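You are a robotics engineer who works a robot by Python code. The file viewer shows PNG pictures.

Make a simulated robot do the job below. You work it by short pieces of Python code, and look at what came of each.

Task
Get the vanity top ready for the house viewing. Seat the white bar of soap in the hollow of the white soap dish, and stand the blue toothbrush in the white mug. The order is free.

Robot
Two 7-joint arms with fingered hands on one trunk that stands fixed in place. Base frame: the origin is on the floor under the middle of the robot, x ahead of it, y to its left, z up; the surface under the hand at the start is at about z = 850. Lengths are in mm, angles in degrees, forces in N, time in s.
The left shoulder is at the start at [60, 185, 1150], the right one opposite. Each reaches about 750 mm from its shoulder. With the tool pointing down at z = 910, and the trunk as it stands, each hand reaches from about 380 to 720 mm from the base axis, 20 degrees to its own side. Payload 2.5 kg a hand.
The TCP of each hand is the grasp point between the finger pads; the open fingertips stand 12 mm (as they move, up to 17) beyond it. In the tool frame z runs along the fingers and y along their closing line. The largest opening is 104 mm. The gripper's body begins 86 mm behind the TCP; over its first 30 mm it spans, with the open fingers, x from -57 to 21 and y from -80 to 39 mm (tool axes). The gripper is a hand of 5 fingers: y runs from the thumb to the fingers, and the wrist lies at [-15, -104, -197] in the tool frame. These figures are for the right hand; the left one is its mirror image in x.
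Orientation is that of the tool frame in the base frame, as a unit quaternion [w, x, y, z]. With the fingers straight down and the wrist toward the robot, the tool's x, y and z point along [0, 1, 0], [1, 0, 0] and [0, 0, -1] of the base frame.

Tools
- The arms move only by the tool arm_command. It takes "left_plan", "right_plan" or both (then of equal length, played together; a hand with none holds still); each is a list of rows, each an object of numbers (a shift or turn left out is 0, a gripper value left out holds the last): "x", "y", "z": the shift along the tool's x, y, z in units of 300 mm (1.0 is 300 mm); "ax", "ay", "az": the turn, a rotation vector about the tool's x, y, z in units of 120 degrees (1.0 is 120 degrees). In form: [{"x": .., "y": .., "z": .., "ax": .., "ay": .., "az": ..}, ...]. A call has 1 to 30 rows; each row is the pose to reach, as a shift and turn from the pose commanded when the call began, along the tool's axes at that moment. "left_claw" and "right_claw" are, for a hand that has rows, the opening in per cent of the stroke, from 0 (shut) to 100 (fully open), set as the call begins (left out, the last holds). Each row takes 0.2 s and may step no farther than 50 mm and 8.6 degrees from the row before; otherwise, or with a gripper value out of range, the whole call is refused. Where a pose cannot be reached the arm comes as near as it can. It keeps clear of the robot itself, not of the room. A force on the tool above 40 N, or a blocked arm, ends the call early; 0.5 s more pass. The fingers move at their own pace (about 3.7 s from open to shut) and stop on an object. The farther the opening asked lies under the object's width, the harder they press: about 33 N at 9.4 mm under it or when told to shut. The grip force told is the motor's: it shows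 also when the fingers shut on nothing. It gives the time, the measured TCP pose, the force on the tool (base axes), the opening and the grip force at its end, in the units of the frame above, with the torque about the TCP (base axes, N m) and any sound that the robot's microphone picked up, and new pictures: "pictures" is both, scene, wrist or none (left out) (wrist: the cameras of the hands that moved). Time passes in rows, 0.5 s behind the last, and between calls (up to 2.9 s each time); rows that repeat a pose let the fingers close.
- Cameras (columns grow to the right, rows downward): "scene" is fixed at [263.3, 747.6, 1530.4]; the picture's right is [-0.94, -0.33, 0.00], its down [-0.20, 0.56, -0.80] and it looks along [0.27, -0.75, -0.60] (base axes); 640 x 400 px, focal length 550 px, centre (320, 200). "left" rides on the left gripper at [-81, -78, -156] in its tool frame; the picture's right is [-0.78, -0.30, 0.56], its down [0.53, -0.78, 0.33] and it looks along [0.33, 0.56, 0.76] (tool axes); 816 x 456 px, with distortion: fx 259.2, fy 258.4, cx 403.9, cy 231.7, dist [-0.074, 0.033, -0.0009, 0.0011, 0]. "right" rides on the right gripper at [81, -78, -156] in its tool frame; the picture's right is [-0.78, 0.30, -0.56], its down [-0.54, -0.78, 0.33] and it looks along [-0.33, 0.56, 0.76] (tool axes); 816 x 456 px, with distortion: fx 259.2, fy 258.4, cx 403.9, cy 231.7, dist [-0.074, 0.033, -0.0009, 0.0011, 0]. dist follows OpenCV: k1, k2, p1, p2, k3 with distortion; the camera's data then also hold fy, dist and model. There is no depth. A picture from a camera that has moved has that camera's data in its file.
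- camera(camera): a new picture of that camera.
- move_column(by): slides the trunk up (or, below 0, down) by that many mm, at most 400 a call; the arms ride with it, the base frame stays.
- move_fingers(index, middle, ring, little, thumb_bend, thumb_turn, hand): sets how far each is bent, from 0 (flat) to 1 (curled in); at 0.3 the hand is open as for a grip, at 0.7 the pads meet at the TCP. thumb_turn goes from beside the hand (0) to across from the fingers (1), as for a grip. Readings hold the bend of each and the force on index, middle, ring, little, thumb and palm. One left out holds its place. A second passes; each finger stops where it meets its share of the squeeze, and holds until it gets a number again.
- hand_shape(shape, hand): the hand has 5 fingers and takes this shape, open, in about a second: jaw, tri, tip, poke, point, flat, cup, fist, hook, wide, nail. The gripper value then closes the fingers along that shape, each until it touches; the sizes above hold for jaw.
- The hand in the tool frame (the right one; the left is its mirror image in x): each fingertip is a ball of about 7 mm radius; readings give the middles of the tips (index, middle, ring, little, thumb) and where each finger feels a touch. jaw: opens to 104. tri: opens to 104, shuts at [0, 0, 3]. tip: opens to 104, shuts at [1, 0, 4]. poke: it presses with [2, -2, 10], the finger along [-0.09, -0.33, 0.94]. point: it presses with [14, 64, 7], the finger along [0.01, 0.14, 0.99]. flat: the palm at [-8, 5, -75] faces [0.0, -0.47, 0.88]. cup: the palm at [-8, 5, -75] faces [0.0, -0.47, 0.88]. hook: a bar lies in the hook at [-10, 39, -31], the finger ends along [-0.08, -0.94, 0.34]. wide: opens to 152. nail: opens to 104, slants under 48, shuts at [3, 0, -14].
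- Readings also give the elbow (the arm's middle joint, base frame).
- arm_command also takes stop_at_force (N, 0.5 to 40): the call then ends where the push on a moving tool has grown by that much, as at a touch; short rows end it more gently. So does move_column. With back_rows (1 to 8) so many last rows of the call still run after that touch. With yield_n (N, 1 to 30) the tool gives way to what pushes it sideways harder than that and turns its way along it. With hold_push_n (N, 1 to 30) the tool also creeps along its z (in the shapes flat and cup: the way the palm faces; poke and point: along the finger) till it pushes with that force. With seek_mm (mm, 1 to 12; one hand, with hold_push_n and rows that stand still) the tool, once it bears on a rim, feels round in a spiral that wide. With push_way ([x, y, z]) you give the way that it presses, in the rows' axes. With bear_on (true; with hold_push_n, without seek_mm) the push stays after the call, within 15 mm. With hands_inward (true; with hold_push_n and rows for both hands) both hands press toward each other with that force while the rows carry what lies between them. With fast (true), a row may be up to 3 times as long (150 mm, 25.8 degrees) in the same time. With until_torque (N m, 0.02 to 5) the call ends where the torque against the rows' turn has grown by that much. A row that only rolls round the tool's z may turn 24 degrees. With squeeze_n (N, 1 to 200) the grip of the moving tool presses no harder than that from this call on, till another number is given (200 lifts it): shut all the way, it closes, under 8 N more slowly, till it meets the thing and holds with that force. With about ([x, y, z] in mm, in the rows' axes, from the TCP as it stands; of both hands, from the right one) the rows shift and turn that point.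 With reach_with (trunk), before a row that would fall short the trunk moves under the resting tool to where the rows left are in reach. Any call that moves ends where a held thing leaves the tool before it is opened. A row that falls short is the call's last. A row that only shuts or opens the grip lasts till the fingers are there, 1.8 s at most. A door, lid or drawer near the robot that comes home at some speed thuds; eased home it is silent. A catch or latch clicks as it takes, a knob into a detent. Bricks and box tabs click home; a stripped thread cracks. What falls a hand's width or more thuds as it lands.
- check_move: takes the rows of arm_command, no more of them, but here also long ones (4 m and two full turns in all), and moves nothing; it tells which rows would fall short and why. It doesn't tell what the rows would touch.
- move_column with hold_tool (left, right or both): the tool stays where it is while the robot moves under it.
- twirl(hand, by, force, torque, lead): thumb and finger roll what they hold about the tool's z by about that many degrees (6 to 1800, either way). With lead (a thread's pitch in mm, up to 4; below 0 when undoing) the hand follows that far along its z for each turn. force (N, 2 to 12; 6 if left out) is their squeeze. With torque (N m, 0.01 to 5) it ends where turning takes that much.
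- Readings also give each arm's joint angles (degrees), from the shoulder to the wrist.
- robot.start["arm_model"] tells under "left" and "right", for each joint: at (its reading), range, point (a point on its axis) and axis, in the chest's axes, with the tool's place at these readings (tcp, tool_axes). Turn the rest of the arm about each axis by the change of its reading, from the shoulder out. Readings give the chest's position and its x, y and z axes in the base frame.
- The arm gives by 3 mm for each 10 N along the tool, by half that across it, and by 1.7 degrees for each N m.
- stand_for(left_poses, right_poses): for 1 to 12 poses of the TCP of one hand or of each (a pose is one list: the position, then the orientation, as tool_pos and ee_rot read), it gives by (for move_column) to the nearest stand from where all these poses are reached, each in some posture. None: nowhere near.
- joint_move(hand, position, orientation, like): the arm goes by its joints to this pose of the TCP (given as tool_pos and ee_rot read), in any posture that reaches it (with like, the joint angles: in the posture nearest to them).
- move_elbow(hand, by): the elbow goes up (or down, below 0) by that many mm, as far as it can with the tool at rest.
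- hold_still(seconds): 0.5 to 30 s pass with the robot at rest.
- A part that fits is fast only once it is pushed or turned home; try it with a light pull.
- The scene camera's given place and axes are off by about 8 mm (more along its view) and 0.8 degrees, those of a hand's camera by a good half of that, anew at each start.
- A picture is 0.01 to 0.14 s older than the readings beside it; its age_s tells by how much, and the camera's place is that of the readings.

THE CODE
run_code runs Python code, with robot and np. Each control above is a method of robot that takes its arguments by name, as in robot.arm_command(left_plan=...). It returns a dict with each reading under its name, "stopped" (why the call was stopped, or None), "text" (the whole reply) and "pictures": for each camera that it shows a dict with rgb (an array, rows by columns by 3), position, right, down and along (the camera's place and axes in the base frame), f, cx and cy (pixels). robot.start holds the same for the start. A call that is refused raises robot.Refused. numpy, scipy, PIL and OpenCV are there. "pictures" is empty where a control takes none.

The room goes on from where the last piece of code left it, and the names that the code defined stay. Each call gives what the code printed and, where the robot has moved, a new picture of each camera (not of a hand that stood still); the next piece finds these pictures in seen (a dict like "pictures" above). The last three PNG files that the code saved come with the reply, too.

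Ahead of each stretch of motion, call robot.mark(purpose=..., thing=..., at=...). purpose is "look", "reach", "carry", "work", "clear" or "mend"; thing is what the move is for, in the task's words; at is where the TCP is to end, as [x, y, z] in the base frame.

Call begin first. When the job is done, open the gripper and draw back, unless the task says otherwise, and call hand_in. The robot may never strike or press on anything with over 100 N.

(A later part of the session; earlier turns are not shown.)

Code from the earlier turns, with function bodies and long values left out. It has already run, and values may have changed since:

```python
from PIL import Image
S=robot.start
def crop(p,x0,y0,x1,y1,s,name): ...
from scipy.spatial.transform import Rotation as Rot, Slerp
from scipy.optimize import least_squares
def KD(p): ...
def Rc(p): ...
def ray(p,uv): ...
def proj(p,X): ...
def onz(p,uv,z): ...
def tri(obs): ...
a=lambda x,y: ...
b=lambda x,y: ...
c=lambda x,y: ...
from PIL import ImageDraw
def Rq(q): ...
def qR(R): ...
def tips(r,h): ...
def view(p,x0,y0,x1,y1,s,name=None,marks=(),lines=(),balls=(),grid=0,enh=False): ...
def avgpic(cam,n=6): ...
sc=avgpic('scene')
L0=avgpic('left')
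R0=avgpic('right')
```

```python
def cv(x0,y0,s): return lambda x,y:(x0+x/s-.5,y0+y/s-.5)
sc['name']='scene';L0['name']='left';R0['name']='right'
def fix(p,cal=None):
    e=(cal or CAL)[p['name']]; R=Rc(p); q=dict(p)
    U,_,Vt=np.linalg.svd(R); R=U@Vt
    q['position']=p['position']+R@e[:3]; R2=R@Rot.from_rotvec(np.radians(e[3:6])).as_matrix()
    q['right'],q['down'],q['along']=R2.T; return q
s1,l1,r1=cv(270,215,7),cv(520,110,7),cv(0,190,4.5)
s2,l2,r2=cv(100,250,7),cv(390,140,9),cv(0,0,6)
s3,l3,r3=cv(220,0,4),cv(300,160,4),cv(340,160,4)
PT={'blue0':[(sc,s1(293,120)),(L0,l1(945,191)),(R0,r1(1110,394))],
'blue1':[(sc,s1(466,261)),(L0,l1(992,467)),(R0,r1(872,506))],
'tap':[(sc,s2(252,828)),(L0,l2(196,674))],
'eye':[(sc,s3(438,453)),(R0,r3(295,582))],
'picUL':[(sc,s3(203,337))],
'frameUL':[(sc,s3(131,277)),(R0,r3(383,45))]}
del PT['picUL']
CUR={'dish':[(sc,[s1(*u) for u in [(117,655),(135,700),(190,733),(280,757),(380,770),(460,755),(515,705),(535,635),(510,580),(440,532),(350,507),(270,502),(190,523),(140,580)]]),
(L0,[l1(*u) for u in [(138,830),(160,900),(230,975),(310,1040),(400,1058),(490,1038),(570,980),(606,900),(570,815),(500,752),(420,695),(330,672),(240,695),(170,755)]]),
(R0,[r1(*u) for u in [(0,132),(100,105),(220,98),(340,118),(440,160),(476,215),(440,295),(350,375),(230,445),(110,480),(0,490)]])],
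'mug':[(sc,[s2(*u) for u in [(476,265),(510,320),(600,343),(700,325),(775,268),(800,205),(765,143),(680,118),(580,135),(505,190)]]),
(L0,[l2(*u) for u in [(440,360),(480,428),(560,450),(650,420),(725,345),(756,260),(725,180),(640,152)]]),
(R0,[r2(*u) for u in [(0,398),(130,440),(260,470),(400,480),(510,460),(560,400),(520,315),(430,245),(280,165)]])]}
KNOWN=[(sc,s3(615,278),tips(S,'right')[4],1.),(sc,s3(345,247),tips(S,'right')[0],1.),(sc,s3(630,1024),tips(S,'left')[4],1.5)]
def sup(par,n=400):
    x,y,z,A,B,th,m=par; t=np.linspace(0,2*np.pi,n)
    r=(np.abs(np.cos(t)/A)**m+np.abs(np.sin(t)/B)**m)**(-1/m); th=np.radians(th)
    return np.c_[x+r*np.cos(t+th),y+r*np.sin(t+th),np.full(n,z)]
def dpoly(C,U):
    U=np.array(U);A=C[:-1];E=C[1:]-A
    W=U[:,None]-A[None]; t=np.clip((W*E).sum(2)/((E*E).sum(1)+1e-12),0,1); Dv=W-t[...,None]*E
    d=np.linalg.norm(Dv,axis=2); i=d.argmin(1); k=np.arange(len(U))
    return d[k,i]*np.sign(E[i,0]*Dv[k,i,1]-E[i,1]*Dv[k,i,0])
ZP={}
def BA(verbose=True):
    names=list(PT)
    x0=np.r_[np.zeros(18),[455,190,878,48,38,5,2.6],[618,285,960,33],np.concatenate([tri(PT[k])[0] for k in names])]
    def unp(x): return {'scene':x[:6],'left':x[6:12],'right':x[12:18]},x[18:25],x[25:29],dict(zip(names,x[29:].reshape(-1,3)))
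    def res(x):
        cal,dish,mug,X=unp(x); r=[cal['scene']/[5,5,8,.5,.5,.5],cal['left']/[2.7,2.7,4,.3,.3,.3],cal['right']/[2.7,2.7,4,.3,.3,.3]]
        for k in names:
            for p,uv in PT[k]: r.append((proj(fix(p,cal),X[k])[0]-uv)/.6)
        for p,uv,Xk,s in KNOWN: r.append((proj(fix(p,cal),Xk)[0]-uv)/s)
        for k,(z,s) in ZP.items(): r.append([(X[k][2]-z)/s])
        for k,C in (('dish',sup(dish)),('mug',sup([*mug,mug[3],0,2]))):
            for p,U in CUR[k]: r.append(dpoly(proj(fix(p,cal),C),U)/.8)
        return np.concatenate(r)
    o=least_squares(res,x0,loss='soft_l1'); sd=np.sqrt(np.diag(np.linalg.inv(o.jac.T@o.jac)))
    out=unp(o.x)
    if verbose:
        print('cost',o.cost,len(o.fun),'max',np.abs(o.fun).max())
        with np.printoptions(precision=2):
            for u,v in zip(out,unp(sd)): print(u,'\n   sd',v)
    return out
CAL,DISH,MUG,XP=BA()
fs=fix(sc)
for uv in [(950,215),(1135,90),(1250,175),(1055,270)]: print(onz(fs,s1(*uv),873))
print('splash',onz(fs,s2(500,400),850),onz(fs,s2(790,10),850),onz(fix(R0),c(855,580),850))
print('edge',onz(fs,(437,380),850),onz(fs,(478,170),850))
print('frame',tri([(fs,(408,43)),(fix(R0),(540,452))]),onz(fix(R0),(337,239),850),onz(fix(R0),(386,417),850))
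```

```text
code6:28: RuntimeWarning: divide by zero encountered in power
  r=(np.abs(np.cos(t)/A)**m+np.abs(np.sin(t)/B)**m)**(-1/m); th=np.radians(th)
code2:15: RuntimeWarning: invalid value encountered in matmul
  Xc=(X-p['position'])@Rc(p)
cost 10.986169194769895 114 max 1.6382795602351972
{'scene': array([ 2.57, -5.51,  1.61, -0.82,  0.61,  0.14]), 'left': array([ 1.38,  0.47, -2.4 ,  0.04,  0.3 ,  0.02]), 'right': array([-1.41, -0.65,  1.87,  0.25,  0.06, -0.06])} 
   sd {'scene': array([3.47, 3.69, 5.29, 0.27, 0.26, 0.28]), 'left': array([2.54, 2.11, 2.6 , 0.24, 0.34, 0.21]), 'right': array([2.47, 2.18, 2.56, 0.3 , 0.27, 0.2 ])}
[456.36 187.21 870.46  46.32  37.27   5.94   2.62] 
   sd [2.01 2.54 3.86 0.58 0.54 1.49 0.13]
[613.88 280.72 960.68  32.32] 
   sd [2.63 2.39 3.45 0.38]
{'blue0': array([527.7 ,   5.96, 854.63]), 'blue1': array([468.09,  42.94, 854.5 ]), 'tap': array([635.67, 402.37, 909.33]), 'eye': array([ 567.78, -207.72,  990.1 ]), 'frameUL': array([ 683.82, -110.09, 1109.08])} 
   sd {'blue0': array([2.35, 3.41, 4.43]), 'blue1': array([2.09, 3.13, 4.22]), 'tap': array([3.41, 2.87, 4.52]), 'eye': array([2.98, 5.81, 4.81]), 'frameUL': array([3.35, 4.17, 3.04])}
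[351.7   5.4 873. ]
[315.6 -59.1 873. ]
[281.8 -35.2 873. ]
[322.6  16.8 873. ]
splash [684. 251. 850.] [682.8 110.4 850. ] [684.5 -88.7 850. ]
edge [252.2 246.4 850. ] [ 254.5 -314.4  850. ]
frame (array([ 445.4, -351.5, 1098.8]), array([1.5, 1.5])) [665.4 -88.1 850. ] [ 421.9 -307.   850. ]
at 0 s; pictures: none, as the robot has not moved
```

```python
from scipy.spatial import ConvexHull
_d=np.array([[np.cos(a)*np.cos(e),np.sin(a)*np.cos(e),np.sin(e)] for a in np.radians(np.arange(5,360,10)) for e in np.radians(np.arange(-85,90,10))])
def rbox(par,z0=850):
    x,y,th,Ln,W,H,r=par
    P=np.sign(_d)*(np.array([Ln,W,H])/2-r)+_d*r
    return P@Rot.from_euler('z',th,degrees=True).as_matrix().T+[x,y,z0+H/2]
def sil(p,P):
    U=proj(p,P); h=ConvexHull(U).vertices; h=np.r_[h,h[0]]; return U[h],P[h]
SO=[(sc,[s1(*u) for u in [(947,225),(962,185),(1040,140),(1125,96),(1160,103),(1205,140),(1245,180),(1245,225),(1222,252),(1150,292),(1075,330),(1030,320),(985,288),(955,258)]]),
(R0,[r1(*u) for u in [(440,1190),(500,1118),(600,1055),(700,995),(740,987),(772,1015),(805,1100),(836,1190)]])]
def fitsoap(z0=850):
    f=lambda x:np.concatenate([dpoly(sil(fix(p),rbox(x,z0))[0],U) for p,U in SO]+[[(x[6]-9)/3]])
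    o=least_squares(f,[320,-20,58,70,45,24,9],diff_step=1e-4); print(o.x,np.abs(o.fun).max()); return o.x
SOAP=fitsoap(); fitsoap(847)
def down(yaw):
    c_,s_=np.cos(np.radians(yaw)),np.sin(np.radians(yaw)); return np.array([[-s_,c_,0],[c_,s_,0],[0,0,-1.]]).T
def shake(h,zh):
    z=np.array([np.cos(np.radians(zh)),np.sin(np.radians(zh)),0]); x=np.array([0,0,1. if h=='right' else -1.]); return np.array([x,np.cross(z,x),z]).T
def sf(h,P,R): 
    r=robot.stand_for(**{h+'_poses':[[*map(float,P),*qR(R)]]}); return r['text'][:150]
for h in('left','right'):
    for nm,P,R in [('soapW-32',(320,-20,866),down(-32)),('soapW148',(320,-20,866),down(148)),('soapL',(320,-20,866),down(58)),('dish-84',(456,187,875),down(-84)),('dish96',(456,187,875),down(96)),('dish6',(456,187,875),down(6)),('br58',(478,37,860),down(58)),('br-122',(478,37,860),down(-122))]+[('mug%d'%a_,(614,281,990),shake(h,a_)) for a_ in ((-90,-60,-30,0) if h=='left' else (50,68,90))]:
        print(h,nm,sf(h,P,R))
```

```text
[318.  -22.   53.1  76.5  48.9  22.    9.7] 1.5524911000115218
[318.  -21.7  53.3  75.8  48.5  26.7  10.8] 1.1741019258756868
left soapW-32 by: 0.0
left soapW148 by: -100.0
left soapL by: 0.0
left dish-84 by: 0.0
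left dish96 by: 0.0
left dish6 by: 0.0
left br58 by: -100.0
left br-122 by: -100.0
left mug-90 by: None
left mug-60 by: -200.0
left mug-30 by: 0.0
left mug0 by: -100.0
right soapW-32 by: 0.0
right soapW148 by: 0.0
right soapL by: 0.0
right dish-84 by: None
right dish96 by: None
right dish6 by: -100.0
right br58 by: 0.0
right br-122 by: None
right mug50 by: None
right mug68 by: None
right mug90 by: None
at 0 s; pictures: scene
```

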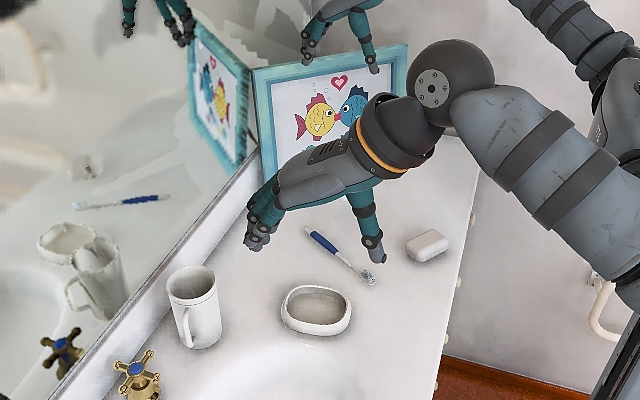

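```python
CMD={h:(np.array(S[h+'_tool_pos'],float),Rq(S[h+'_ee_rot'])) for h in('left','right')}
def rows(poses,h='left',start=None):
    P0_,R0_=start or CMD[h]; out=[]
    for P,R in poses:
        d=R0_.T@(np.array(P,float)-P0_)/300; w=np.degrees(Rot.from_matrix(R0_.T@R).as_rotvec())/120
        out.append(dict(zip(('x','y','z','ax','ay','az'),map(float,np.r_[d,w]))))
    return out
def dp(yaw,t): return down(yaw)@Rot.from_euler('y',t,degrees=True).as_matrix()
print(dp(0,-90),dp(0,90))
soapW=[((330,20,980),down(-30)),((318,-22,868),down(-37)),((340,10,930),down(-42)),((456,187,920),down(-84)),((456,187,880),down(-84)),((456,187,930),down(-84))]
soapL=[((330,20,980),down(45)),((318,-22,868),down(53)),((340,10,930),down(45)),((456,187,920),down(6)),((456,187,880),down(6)),((456,187,930),down(6))]
brA=[((475,39,920),down(-122)),((475,39,858),down(-122)),((475,39,980),down(-122)),((500,110,1040),dp(-70,30)),((550,200,1090),dp(-10,60)),((614,281,1080),dp(50,90)),((614,281,985),dp(50,90))]
brB=[((465,110,930),down(0)),((475,39,920),down(58)),((475,39,858),down(58)),((475,39,980),down(58)),((500,110,1040),dp(35,-30)),((550,200,1090),dp(5,-60)),((614,281,1080),dp(-25,-90)),((614,281,985),dp(-25,-90))]
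for nm,seq in (('A',soapW+brA),('B',soapL+brB),('C',soapW+brB)):
    r=robot.check_move(left_plan=rows(seq)); print(nm,r['text'],'\n',[k for k in r])
```

```text
[[ 0.  1.  0.]
 [ 0.  0. -1.]
 [-1.  0. -0.]] [[ 0.  1.  0.]
 [ 0.  0.  1.]
 [ 1.  0. -0.]]
A left hand would fall short: row 2, 3, 7, 8, 9, 10, 11, 12, 13 (row 2: joint 1, 2 at its end (1 is at the shoulder); short by 95.0 mm and 6.0 degrees; no clear posture reaches the last pose from here; with reach_with the robot looks for a place from which the rows are in reach)
left fingertips at the last pose, as now bent (base frame): [[648.0, 326.0, 981.0], [648.0, 328.0, 998.0], [652.0, 326.0, 1015.0], [664.0, 311.0, 1030.0], [574.0, 236.0, 986.0]] 
 ['stopped', 'text', 'left hand would fall short', 'left fingertips at the last pose, as now bent (base frame)', 'pictures']
B left hand would fall short: row 1, 2, 3, 4, 8, 9, 10, 11, 13, 14 (row 1: joint 2 at its end (1 is at the shoulder); short by 102.0 mm and 12.0 degrees; no clear posture reaches the last pose from here; with reach_with the robot looks for a place from which the rows are in reach)
left fingertips at the last pose, as now bent (base frame): [[665.0, 253.0, 993.0], [665.0, 251.0, 976.0], [668.0, 255.0, 959.0], [673.0, 273.0, 944.0], [559.0, 303.0, 986.0]] 
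 ['stopped', 'text', 'left hand would fall short', 'left fingertips at the last pose, as now bent (base frame)', 'pictures']
C left hand would fall short: row 2, 3, 8, 9, 10, 11, 13, 14 (row 2: joint 1, 2 at its end (1 is at the shoulder); short by 95.0 mm and 6.0 degrees; no clear posture reaches the last pose from here; with reach_with the robot looks for a place from which the rows are in reach)
left fingertips at the last pose, as now bent (base frame): [[665.0, 253.0, 993.0], [665.0, 251.0, 976.0], [668.0, 255.0, 959.0], [673.0, 273.0, 944.0], [559.0, 303.0, 986.0]] 
 ['stopped', 'text', 'left hand would fall short', 'left fingertips at the last pose, as now bent (base frame)', 'pictures']
at 0 s; pictures: scene
```

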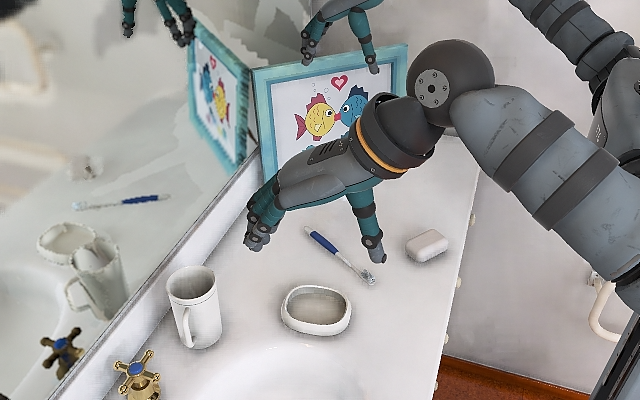

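```python
AM=S['arm_model']; CH=np.array(S['chest position']); CA=np.array(S['chest axes']).T
def rv(a,t):
    K=np.array([[0,-a[2],a[1]],[a[2],0,-a[0]],[-a[1],a[0],0]]); return np.eye(3)+np.sin(t)*K+(1-np.cos(t))*K@K
MM={h:{k:np.array(v,float) for k,v in AM[h].items()} for h in AM}
for h in MM: MM[h]['axis']/=np.linalg.norm(MM[h]['axis'],axis=1)[:,None]
def fk(h,q,dz=0):
    m=MM[h]; R=np.eye(3); t=np.zeros(3); pts=[];axs=[]
    for i in range(7):
        p,a_=m['point'][i],m['axis'][i]; pts.append(R@p+t); axs.append(R@a_)
        Ri=rv(a_,np.radians(q[i]-m['at'][i])); t=t+R@(p-Ri@p); R=R@Ri
    o=CH+[0,0,dz]
    return CA@(R@m['tcp']+t)+o, CA@R@m['tool_axes'].T, np.array(pts)@CA.T+o, np.array(axs)@CA.T
def ik(h,P,R,q0,dz=0,it=60):
    q=np.array(q0,float); lo,hi=MM[h]['range'].T
    for _ in range(it):
        p,r,pts,axs=fk(h,q,dz); e=np.r_[(np.array(P)-p)/200,Rot.from_matrix(R@r.T).as_rotvec()]
        if np.linalg.norm(e)<2e-3: return q,True
        J=np.r_[np.cross(axs,p-pts).T/200,axs.T]
        dq=np.degrees(J.T@np.linalg.solve(J@J.T+.003*np.eye(6),e)); dq*=min(1,25/np.abs(dq).max())
        q=np.clip(q+dq,lo+2,hi-2)
    return q,False
rng=np.random.default_rng(0)
def sols(h,P,R,dz=0,n=40):
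    lo,hi=MM[h]['range'].T; out=[]
    for _ in range(n):
        q,ok=ik(h,P,R,rng.uniform(lo,hi),dz)
        if ok: out.append(q)
    return out
print(fk('left',S['left_joint angles'])[2])
def show(h,nm,P,R,dz=0,n=40,k=5):
    s=[q for q in sols(h,P,R,dz,n) if q[1]<90]
    print(nm,dz,len(s))
    for sg in(-1,1):
        ss=sorted([q for q in s if q[5]*sg>0],key=lambda q:fk(h,q,dz)[2][3][2])
        for i in sorted(set(np.linspace(0,len(ss)-1,k).astype(int))) if ss else []:
            q=ss[i]; print('   ',q.round(0),'elbow',fk(h,q,dz)[2][3].round(0))
for nm,P,R in [('soapW',(318,-22,866),down(-37)),('dishW',(456,187,875),down(-84)),('br-122',(475,39,858),down(-122)),('br-122 t35',(475,39,858),dp(-122,35)),('br58',(475,39,858),down(58)),('mugA',(614,281,985),dp(55,90)),('mugB',(614,281,985),dp(-25,-90))]:
    show('left',nm,P,R,0,k=3)
```

```text
[[  59.2  124.7 1149.1]
 [  59.2  184.9 1149.1]
 [  56.6  261.  1176.5]
 [  68.1  435.9 1250.1]
 [ 140.9  421.4 1289.2]
 [ 287.3  353.7 1353. ]
 [ 320.5  353.8 1309.1]]
soapW 0 11
    [  -7.  -21.  -27.  134.  -12. -100.  -23.] elbow [ 48.  79. 900.]
    [ 26.  19. -54. 134.  19. -97.  32.] elbow [186. 257. 921.]
    [ 116.    9. -136.  134.   29.  -50.  119.] elbow [ 308.  212. 1253.]
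    [  52.   30.  -78.  134. -151.   86. -124.] elbow [ 255.  301. 1003.]
    [  98.   22. -121.  134. -146.   62.  -85.] elbow [ 314.  271. 1176.]
    [ 125.   -2. -144.  134. -159.   43.  -43.] elbow [ 289.  162. 1290.]
dishW 0 12
    [  38.   18.    1.   82.   57. -113.  -69.] elbow [232. 270. 959.]
    [ 44.  40. -29.  82.  84. -91. -61.] elbow [ 219.  350. 1007.]
    [ 101.   50. -124.   82.  142.  -51.  -79.] elbow [ 243.  382. 1174.]
    [  40.   33.  -17.   82. -104.   99.  117.] elbow [222. 326. 985.]
    [ 69.  54. -75.  82. -69.  68. 116.] elbow [ 225.  391. 1092.]
    [112.  -8. 145.  82.  79.  76.  35.] elbow [ 315.  158. 1235.]
br-122 0 11
    [  57.    0.  -20.   47.   55. -110.  -96.] elbow [ 297.  179. 1019.]
    [ 66.  11. -54.  47.  89. -96. -92.] elbow [ 308.  221. 1049.]
    [  83.   15. -100.   47.  131.  -79.  -98.] elbow [ 323.  236. 1113.]
    [ 67.  12. -57.  47. -88.  95.  88.] elbow [ 309.  223. 1053.]
    [ 79.  15. -90.  47. -58.  82.  84.] elbow [ 320.  237. 1099.]
    [  84.   15. -103.   47.  -46.   78.   81.] elbow [ 323.  235. 1117.]
br-122 t35 0 12
    [  30.   -7.    7.   89.   43. -109. -119.] elbow [211. 154. 927.]
    [  33.   16.  -19.   89.   69.  -89. -105.] elbow [216. 252. 939.]
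    [  40.   28.  -37.   88.   83.  -75. -101.] elbow [227. 302. 972.]
    [  30.    2.   -3.   88. -127.  102.   68.] elbow [211. 193. 925.]
    [  90.   39. -116.   88.  -35.   33.   56.] elbow [ 280.  341. 1140.]
    [ 106.   27. -145.   88.   16.   29.   19.] elbow [ 299.  298. 1203.]
br58 0 11
    [  33.  -20.  -27.   81.  -42. -113.   72.] elbow [211.  84. 949.]
    [  33.  -21.  -25.   81.  -43. -112.   71.] elbow [208.  80. 949.]
    [ 101.   -2. -126.   81.   82.  -84.  141.] elbow [ 326.  161. 1189.]
    [  33.  -21.  -25.   81.  137.  112. -109.] elbow [208.  80. 949.]
    [  83.    6. -101.   81. -122.  104.  -46.] elbow [ 327.  195. 1112.]
    [  96.    2. -118.   81. -105.   90.  -41.] elbow [ 329.  175. 1167.]
mugA 0 0
mugB 0 0
at 0 s; pictures: none, as the robot has not moved
```

```python
for nm,P,R in [('mugA55',(614,281,985),dp(55,-90)),('mugA30',(614,281,985),dp(30,-90)),('mugA30 t-55',(614,281,985),dp(30,-55)),('mugA0 t-55',(614,281,985),dp(0,-55)),('mugB',(614,281,985),dp(-25,90))]:
    show('left',nm,P,R,0,k=3); print(sf('left',P,R))
for t in (0,15,25,35,45): print(t,sf('left',(475,39,858),dp(-122,t)))
# brush section from three views
B0,B1=XP['blue0'],XP['blue1']; bd=(B1-B0)/np.linalg.norm(B1-B0); bn=np.array([bd[1],-bd[0],0]); print(bd,bn,np.degrees(np.arctan2(bd[1],bd[0])))
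from scipy.ndimage import map_coordinates
def width(p,C):
    f=fix(p); v=C-f['position']; w=np.cross(bd,v); w/=np.linalg.norm(w); w*=np.sign(w@bn)
    s=np.linspace(-16,16,161); I=p['rgb'].astype(float); Bm=I[...,2]-I[...,0]
    pr=np.mean([map_coordinates(Bm,proj(f,C+bd*k+s[:,None]*w)[:,::-1].T,order=1) for k in np.linspace(-4,4,9)],0)
    pl=np.mean([map_coordinates(I[...,0],proj(f,C+bd*k+s[:,None]*w)[:,::-1].T,order=1) for k in np.linspace(-4,4,9)],0)
    m=pr>(pr.max()+pr[0])/2; m2=pl<(pl.min()+(pl[30]+pl[-30])/2)/2
    return np.array([np.degrees(np.arcsin(w[2])),np.ptp(s[m]),np.ptp(s[m2]),s[m2].mean()])
for fr in (.15,.5,.85): print(fr,[width(p,B0+(B1-B0)*fr) for p in (sc,L0,R0)])
```

```text
mugA55 0 25
    [ 24.  -5.  32.  91.  47. -36.  31.] elbow [184. 174. 909.]
    [  90.   56. -131.   91.  -42.  -53. -124.] elbow [ 222.  401. 1137.]
    [ 98.  -7. 145.  91.   2. -79. -55.] elbow [ 328.  166. 1172.]
    [  19.    6.   20.   91. -135.   28. -132.] elbow [163. 219. 901.]
    [  29.  -11.   42.   90. -134.   43. -158.] elbow [201. 146. 922.]
    [  86.   58. -124.   91.  137.   50.   53.] elbow [ 215.  405. 1127.]
by: 0.0
mugA30 0 25
    [ 31.  17.  25.  67.  83. -53.  14.] elbow [204. 274. 939.]
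    [  44.   57.  -55.   67. -162.  -23.  -40.] elbow [ 179.  402. 1040.]
    [  94.   51. -145.   67.  -89.  -49.  -70.] elbow [ 238.  388. 1144.]
    [  32.   14.   30.   67. -102.   57. -166.] elbow [212. 261. 939.]
    [ 34.  51. -33.  67. -17.  23. 164.] elbow [ 172.  387. 1009.]
    [ 94.  11. 145.  67. 150.  86. 133.] elbow [ 322.  249. 1149.]
by: -200.0
mugA30 t-55 0 28
    [ 40.  17.  21.  79.  39. -74.  29.] elbow [239. 271. 966.]
    [ 74. -11.  80.  79. -11. -86. -17.] elbow [ 318.  151. 1077.]
    [ 113.   57. -141.   79. -162.   -5.  -23.] elbow [ 210.  405. 1196.]
    [  40.   17.   21.   79. -140.   74. -151.] elbow [239. 271. 966.]
    [  52.   59.  -46.   79. -101.   34. -123.] elbow [ 186.  410. 1067.]
    [ 112.   58. -138.   79.    3.    5.  170.] elbow [ 208.  407. 1192.]
by: 0.0
mugA0 t-55 0 13
    [ 77.  28.  26.  10.  44. -80. -20.] elbow [ 291.  320. 1114.]
    [ 79.  34. -53.  10. 122. -73. -19.] elbow [ 289.  324. 1115.]
    [ 83.  26. 103.  10. -35. -80. -27.] elbow [ 292.  319. 1117.]
by: None
mugB 0 18
    [ 28.   8. -17.  87. -54. -50. -29.] elbow [203. 217. 922.]
    [ 28. -21.  16.  87. -63. -23. -56.] elbow [195.  93. 934.]
    [ 60.  36. -78.  88. -25. -78.   7.] elbow [ 261.  328. 1039.]
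    [ 30.  14. -24.  88. 129.  55. 156.] elbow [209. 241. 930.]
    [ 33.  19. -32.  88. 133.  60. 161.] elbow [216. 263. 943.]
    [  64.   37.  -83.   87.  158.   79. -170.] elbow [ 265.  330. 1050.]
by: 0.0
0 by: -100.0
15 by: -100.0
25 by: 0.0
35 by: 0.0
45 by: 0.0
[-0.8  0.5 -0. ] [0.5 0.8 0. ] 148.1878300584468
0.15 [array([-35.5,  12.4,  13. ,   1.3]), array([-12.7,  13.2,  13.8,   0.5]), array([ 8.3, 13.8, 14.8, -1.2])]
0.5 [array([-35.5,  12.6,  13.4,   1.1]), array([-12.7,  13.6,  14.4,   0.4]), array([ 8.3, 14. , 14.8, -1.2])]
0.85 [array([-35.5,  10.8,  11.6,   1.2]), array([-12.7,  11.6,  12.4,   0.6]), array([ 8.3, 11.2, 12. , -1.2])]
at 0 s; pictures: scene
```

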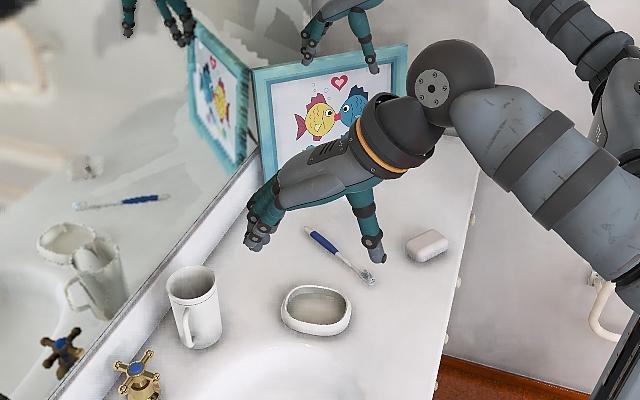

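```python
seq=[((400,-60,1060),down(30)),((320,-24,960),down(53)),((318,-22,868),down(53)),((330,0,920),down(50)),((400,100,930),down(25)),((456,187,920),down(6)),((456,187,882),down(6)),((450,170,940),down(10)),((300,-180,1050),down(20))]
print(robot.check_move(right_plan=rows(seq,'right'))['text'])
for dz in (0,-80):
    show('right','soapL',(318,-22,868),down(53),dz,k=3)
    show('right','dish6',(456,187,882),down(6),dz,k=4)
    show('left','br58',(475,39,858),down(58),dz,k=4)
print(robot.check_move(left_plan=rows([((440,200,1000),down(30)),((475,60,920),down(58)),((475,39,858),down(58))]))['text'])
print(robot.check_move(left_plan=rows([((500,260,1050),down(10)),((500,150,960),down(30)),((480,60,920),down(58)),((475,39,858),down(58))]))['text'])
```

```text
right hand would fall short: row 9 (row 9: joint 4 at its end (1 is at the shoulder); short by 99.0 mm and 2.0 degrees; the last pose is in reach with the trunk moved by -50.0 mm; with reach_with the robot looks for a place from which the rows are in reach)
right fingertips at the last pose, as now bent (base frame): [[351.0, -155.0, 1047.0], [358.0, -171.0, 1046.0], [364.0, -187.0, 1050.0], [367.0, -202.0, 1069.0], [243.0, -201.0, 1047.0]]
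soapL 0 11
    [   6.    3.  -21.  136.   24. -105.  -17.] elbow [ 106. -192.  882.]
    [  -1.  -21.  -10.  136.    6. -112.  -44.] elbow [ 76. -85. 898.]
    [ 39.  41. -59. 136.  43. -76.  25.] elbow [ 202. -349.  988.]
    [   9.   10.  -25.  136. -152.  102.  170.] elbow [ 119. -224.  888.]
    [   9.   10.  -25.  136. -152.  102.  170.] elbow [ 119. -224.  888.]
    [ 119.   24. -145.  136. -162.   32.  -79.] elbow [ 287. -283. 1257.]
dish6 0 4
    [ 68. -17. -79.  67.  28. -86.  73.] elbow [ 294.  -87. 1058.]
    [ 69. -17. -80.  67.  29. -86.  74.] elbow [ 295.  -87. 1060.]
    [  61.  -19.  -71.   67. -162.   89. -113.] elbow [ 280.  -80. 1034.]
    [  61.  -19.  -71.   67. -162.   89. -113.] elbow [ 280.  -80. 1034.]
br58 0 10
    [  71.    7.  -85.   81.   42. -113.  125.] elbow [ 316.  197. 1064.]
    [  96.    1. -119.   81.   76.  -90.  140.] elbow [ 329.  174. 1170.]
    [ 113.  -13. -145.   81.  102.  -67.  140.] elbow [ 305.  111. 1234.]
    [  33.  -21.  -25.   81.  137.  112. -109.] elbow [208.  80. 949.]
    [  81.    7.  -99.   81. -124.  105.  -47.] elbow [ 326.  196. 1106.]
    [ 100.   -1. -125.   81.  -99.   85.  -40.] elbow [ 326.  163. 1186.]
    [ 113.  -13. -145.   81.  -78.   67.  -40.] elbow [ 305.  111. 1234.]
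soapL -80 11
    [  31.   15.  -29.  139.   45. -113.   11.] elbow [ 210. -244.  852.]
    [ 54.  39. -54. 139.  59. -87.  32.] elbow [ 245. -341.  949.]
    [ 109.   45. -111.  139.   63.  -49.   54.] elbow [ 255. -362. 1130.]
    [  31.   15.  -29.  139. -135.  113. -169.] elbow [ 210. -244.  852.]
    [  34.   19.  -32.  140. -132.  109. -165.] elbow [ 217. -264.  864.]
    [ 106.   45. -108.  139. -116.   51. -128.] elbow [ 256. -364. 1119.]
dish6 -80 6
    [ 73. -20. -68.  69.  28. -97.  67.] elbow [ 299.  -77. 1005.]
    [ 75. -19. -70.  69.  31. -96.  69.] elbow [ 302.  -80. 1012.]
    [ 111.  -20. -112.   69.   81.  -66.   89.] elbow [ 293.  -77. 1151.]
    [  90.  -16.  -88.   69. -127.   85. -100.] elbow [ 313.  -92. 1071.]
    [  93.  -16.  -91.   69. -123.   83.  -98.] elbow [ 313.  -91. 1082.]
    [  94.  -16.  -92.   69. -123.   82.  -98.] elbow [ 313.  -92. 1084.]
br58 -80 9
    [  89.    8.  -92.   85.   62. -113.  130.] elbow [ 329.  202. 1066.]
    [  89.    8.  -92.   85.   62. -113.  130.] elbow [ 329.  202. 1066.]
    [ 109.    3. -117.   85.   86.  -93.  136.] elbow [ 318.  180. 1147.]
    [ 115.   -1. -125.   85.   93.  -85.  136.] elbow [ 309.  164. 1172.]
    [  89.    8.  -92.   85. -118.  113.  -50.] elbow [ 329.  202. 1066.]
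    [  89.    8.  -92.   85. -118.  113.  -50.] elbow [ 329.  202. 1066.]
    [  95.    7. -100.   85. -111.  107.  -48.] elbow [ 329.  199. 1090.]
    [ 128.  -14. -145.   85.  -65.   67.  -49.] elbow [ 275.  109. 1214.]
left hand would fall short: row 2, 3 (row 2: joint 1, 2 at its end (1 is at the shoulder); short by 101.0 mm and 17.0 degrees; another posture of the arm reaches the last pose; with reach_with the robot looks for a place from which the rows are in reach)
left fingertips at the last pose, as now bent (base frame): [[510.0, 84.0, 856.0], [497.0, 94.0, 855.0], [483.0, 104.0, 859.0], [468.0, 109.0, 878.0], [443.0, -12.0, 857.0]]
left hand would fall short: row 3, 4 (row 3: joint 1, 2 at its end (1 is at the shoulder); short by 99.0 mm and 27.0 degrees; another posture of the arm reaches the last pose; with reach_with the robot looks for a place from which the rows are in reach)
left fingertips at the last pose, as now bent (base frame): [[510.0, 84.0, 856.0], [497.0, 94.0, 855.0], [483.0, 104.0, 859.0], [468.0, 109.0, 878.0], [443.0, -12.0, 857.0]]
at 0 s; pictures: scene
```

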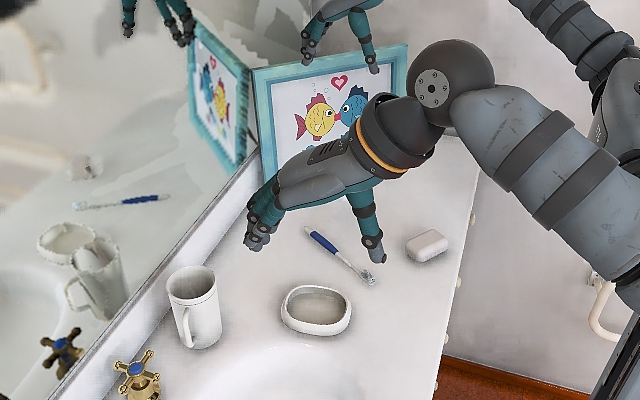

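```python
view(sc,320,0,640,400,3,'a.png')
view(R0,380,0,816,456,2.6,'b.png',enh=(20,190))
view(sc,0,0,320,400,3,'c.png')
fs,fr_,fl=fix(sc),fix(R0),fix(L0)
print('junction',onz(fr_,(445,436),850),onz(fr_,(441,455),850))
print('floor',onz(fs,(442,357),0),onz(fs,(575,393),0),onz(fs,(442,357),100),onz(fs,(575,393),100))
print('mirror blue',tri([(fs,(141,200)),(fl,(516,57)),(fr_,(339,133))]),(B0+B1)/2)
```

```text
junction [ 424.  -447.6  850. ] [ 393.8 -446.2  850. ]
floor [ 238.3 -463.9    0. ] [-179.2 -465.4   -0. ] [ 239.9 -385.2  100. ] [-150.4 -386.6  100. ]
mirror blue (array([888.8,  25.7, 853.3]), array([0.6, 2.6, 3.2])) [497.9  24.4 854.6]
at 0 s; pictures: a.png, b.png, c.png
```

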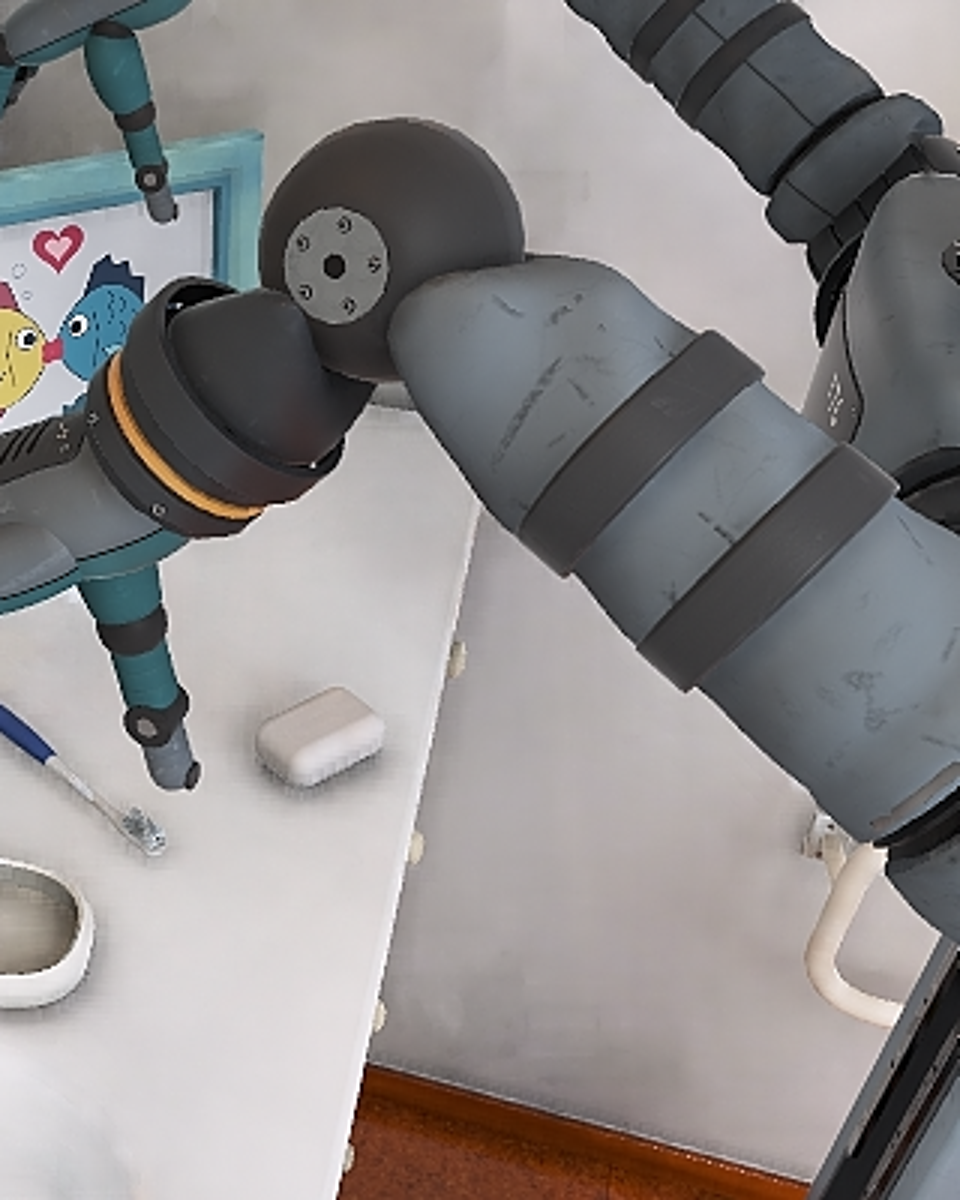

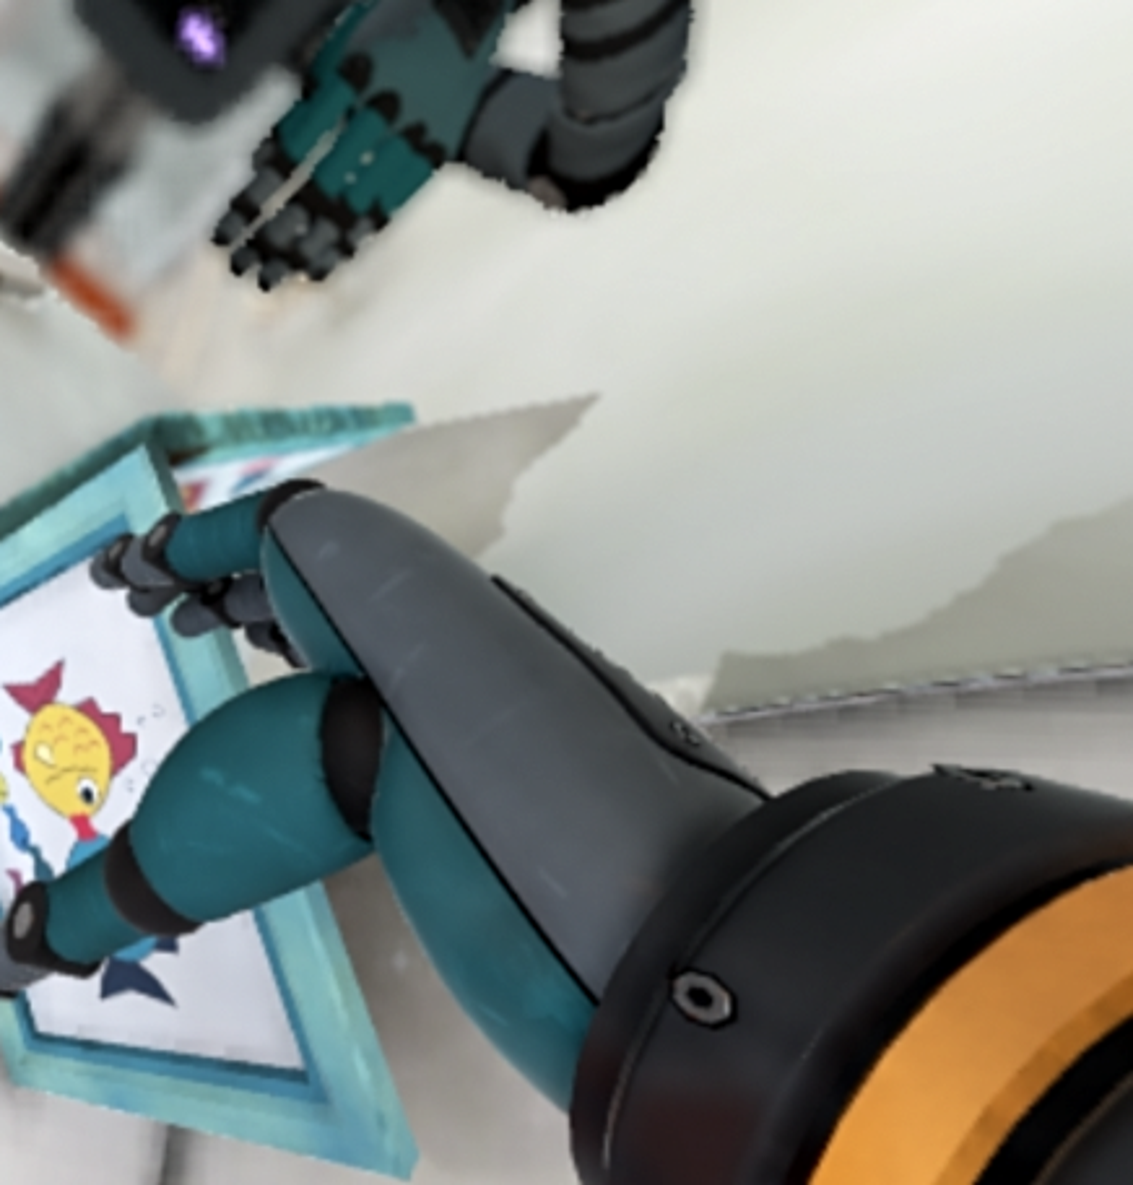

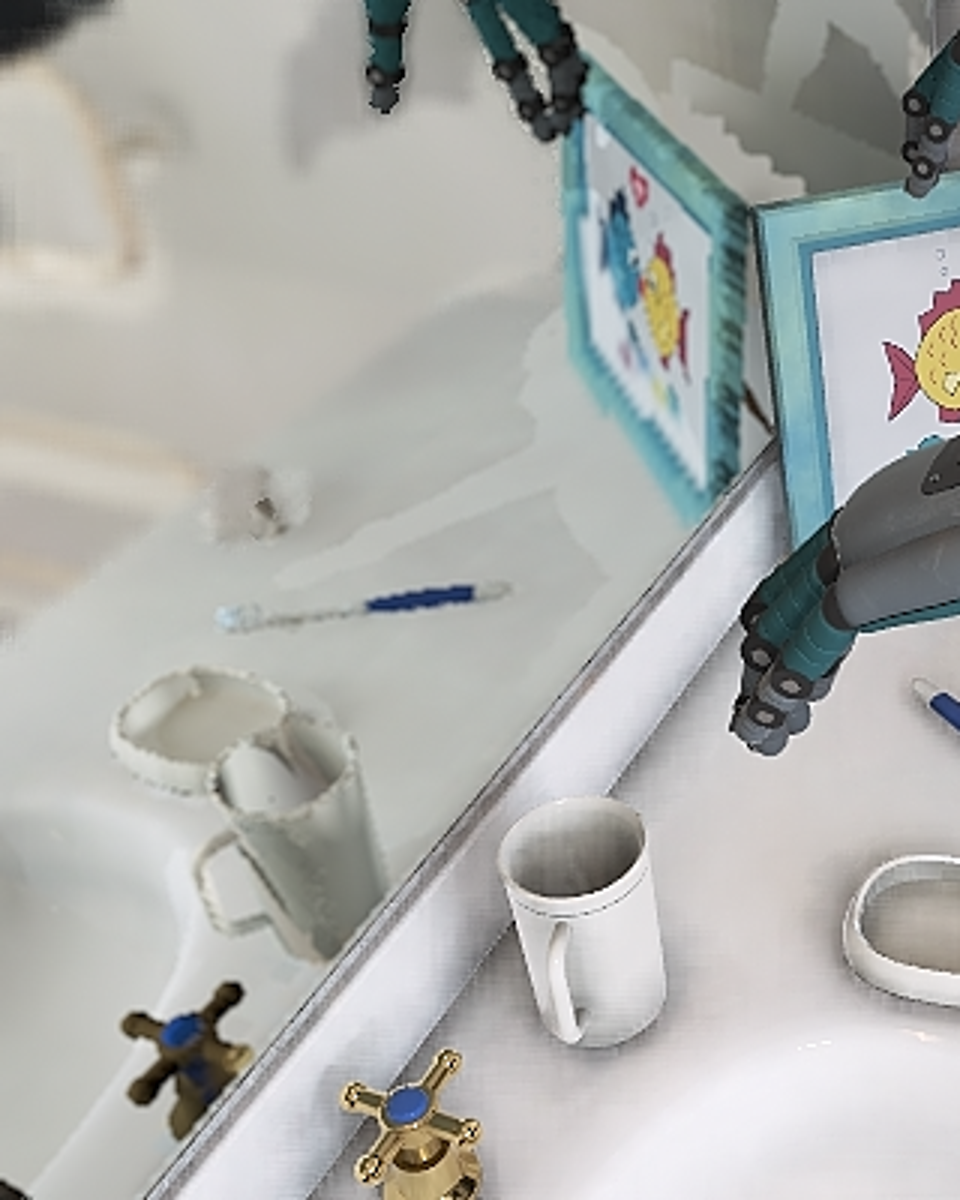

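```python
from scipy.interpolate import PchipInterpolator
def path(h,wps,step=35,astep=6.5,start=None,nmin=3):
    P0_,R0_=start or CMD[h]; Ps=np.array([P0_]+[w[0] for w in wps],float); Rs=Rot.from_matrix([R0_]+[w[1] for w in wps])
    seg=np.maximum(np.linalg.norm(np.diff(Ps,axis=0),axis=1)/step,np.degrees((Rs[:-1].inv()*Rs[1:]).magnitude())/astep)+1e-6
    s=np.r_[0,np.cumsum(seg)]; fp=PchipInterpolator(s,Ps); frr=Slerp(s,Rs)
    for n in range(max(nmin,int(s[-1])),200):
        t=(np.arange(n)+.5); v=np.minimum(1,np.minimum(t,n-t)/min(3,n/2)); u=np.clip(np.cumsum(v)/v.sum()*s[-1],0,s[-1])
        P=fp(np.r_[0,u]); R=frr(np.r_[0,u])
        if np.linalg.norm(np.diff(P,axis=0),axis=1).max()<=min(49,step*1.2) and np.degrees((R[:-1].inv()*R[1:]).magnitude()).max()<=min(8.4,astep*1.2): break
    return list(zip(P[1:],R[1:].as_matrix()))
LAST=S
def rep(r,h):
    for k in('tool_pos','ee_rot','force','moment','finger_gap','finger_force','finger forces','fingertips','joint angles','elbow'): print(' ',k,r.get(h+'_'+k))
    print('  stopped',r['stopped'],'t',r['time_s'],'chest',r.get('chest position'),{k:v for k,v in r.items() if k not in S})
def go(h,poses,**kw):
    global LAST
    r=robot.arm_command(**{h+'_plan':rows(poses,h)},**kw); LAST=r
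    P=np.array(r[h+'_tool_pos'],float)
    if r['stopped'] or 'hold_push_n' in kw or np.linalg.norm(P-poses[-1][0])>4: CMD[h]=(P,poses[-1][1]); print('CMD taken from reading')
    else: CMD[h]=(np.array(poses[-1][0],float),poses[-1][1])
    rep(r,h); return r
def simq(h,poses,q,every=3):
    for i,(P,R) in enumerate(poses):
        q,ok=ik(h,P,R,q)
        if i%every==0 or i==len(poses)-1: print(P.round(0),q.round(0),ok,fk(h,q)[2][3].round(0))
    return q
pp=path('right',[((345,-35,1000),down(48)),((319,-23,930),down(53))])
print(len(pp)); simq('right',pp,S['right_joint angles'])
print(robot.check_move(right_plan=rows(pp,'right'))['text'])
```

```text
11
[ 509.  -96. 1148.] [ 119.   33.  -89.   89.  -96.   86. -125.] True [ 267. -314. 1265.]
[ 432.  -69. 1104.] [ 116.   42.  -86.  113.  -94.   79. -126.] True [ 252. -351. 1243.]
[ 358.  -41. 1021.] [ 105.   48.  -88.  132. -100.   66. -133.] True [ 247. -374. 1201.]
[321. -24. 937.] [  93.   47.  -97.  139. -119.   58. -132.] True [ 256. -371. 1156.]
[319. -23. 930.] [  92.   47.  -98.  139. -121.   57. -132.] True [ 257. -370. 1152.]
every row is in reach
right fingertips at the last pose, as now bent (base frame): [[348.0, 26.0, 927.0], [362.0, 17.0, 926.0], [375.0, 7.0, 930.0], [386.0, -4.0, 949.0], [282.0, -71.0, 928.0]]
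at 0 s; pictures: scene
```

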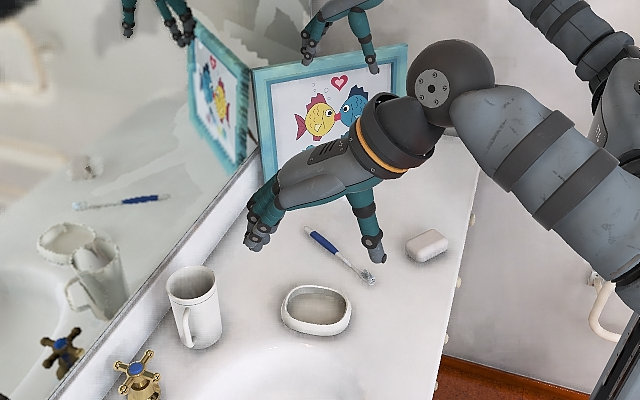

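```python
robot.mark(purpose='reach',thing='white bar of soap',at=[318,-22,869])
r=robot.hand_shape(shape='tri',hand='right'); rep(r,'right')
pp=path('right',[((365,-30,1000),down(45)),((319,-22,925),down(53))],step=30)
r=go('right',pp)
```

```text
tool_pos [515.0, -98.1, 1150.3]
  ee_rot [0.0, 0.708, 0.706, -0.001]
  force [0.0, -0.8, -0.8]
  moment [-0.02, -0.01, -0.02]
  finger_gap 102.3
  finger_force 0.0
  finger forces [0.1, 0.0, 0.0, 0.0, 0.0, 0.0]
  fingertips [[9.0, 58.0, 2.9], [-9.9, 58.9, 4.8], [-25.0, -7.9, -49.5], [-37.1, -9.5, -55.9], [0.1, -59.2, 2.3]]
  joint angles [119.4, 32.4, -89.3, 87.9, -96.4, 86.4, -124.2]
  elbow [266.1, -313.2, 1268.1]
  stopped None t 0.9 chest [2.8, 1.3, 1149.1] {}
  tool_pos [317.7, -23.5, 925.7]
  ee_rot [0.001, 0.316, 0.949, 0.001]
  force [-0.3, 0.1, -0.4]
  moment [0.02, -0.02, 0.01]
  finger_gap 102.3
  finger_force 0.1
  finger forces [0.0, 0.0, 0.1, 0.0, 0.0, 0.1]
  fingertips [[9.0, 58.0, 2.9], [-9.9, 58.9, 4.8], [-25.9, -8.2, -54.8], [-36.9, -8.7, -61.7], [0.1, -58.9, 2.0]]
  joint angles [90.8, 47.7, -98.7, 140.2, -123.4, 57.2, -130.9]
  elbow [256.0, -372.3, 1151.8]
  stopped None t 4.5 chest [3.5, 1.5, 1149.6] {"right joints allow a turn about the tool's z of": [20.0, -20.0]}
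at 5 s; pictures: scene, right
```

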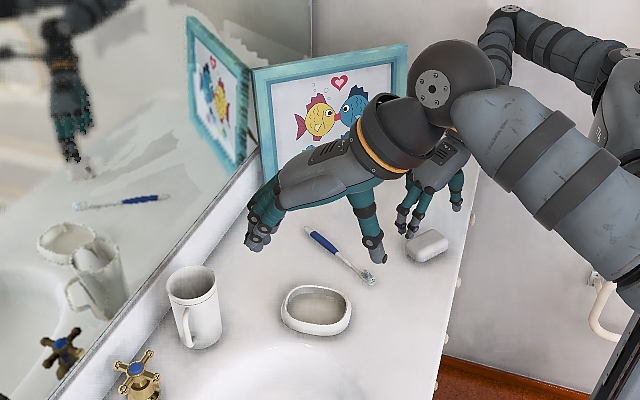

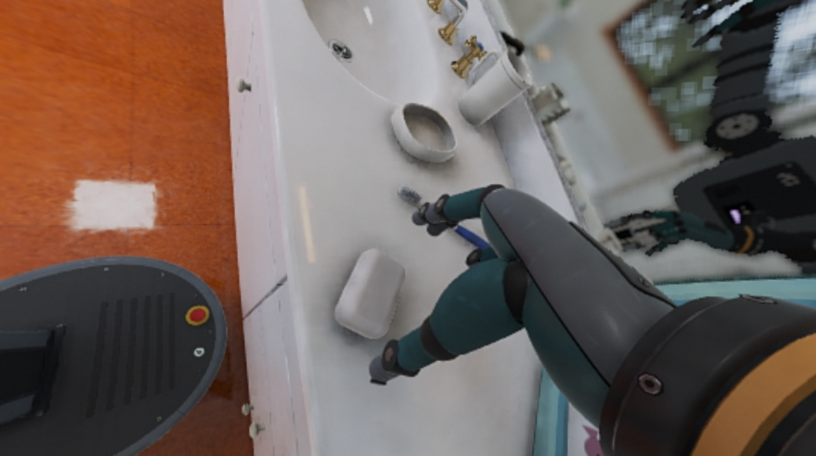

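```python
def pic(cam,n=4):
    p=avgpic(cam,n); p['name']=cam; return p
R1=pic('right'); S1=pic('scene'); r_1=r
f=fix(R1)
view(f,320,235,425,350,9,'a.png',lines=[sil(f,rbox(SOAP))[1]],enh=(50,200))
view(f,380,30,540,180,7,'b.png',lines=[sup(DISH),sup([*MUG,MUG[3],0,2])],marks=[XP['tap']],enh=(30,210))
view(fix(S1),385,170,485,275,9,'c.png',balls=tips(r,'right')[[0,1,4]])
```

```text
at 5 s; pictures: a.png, b.png, c.png
```

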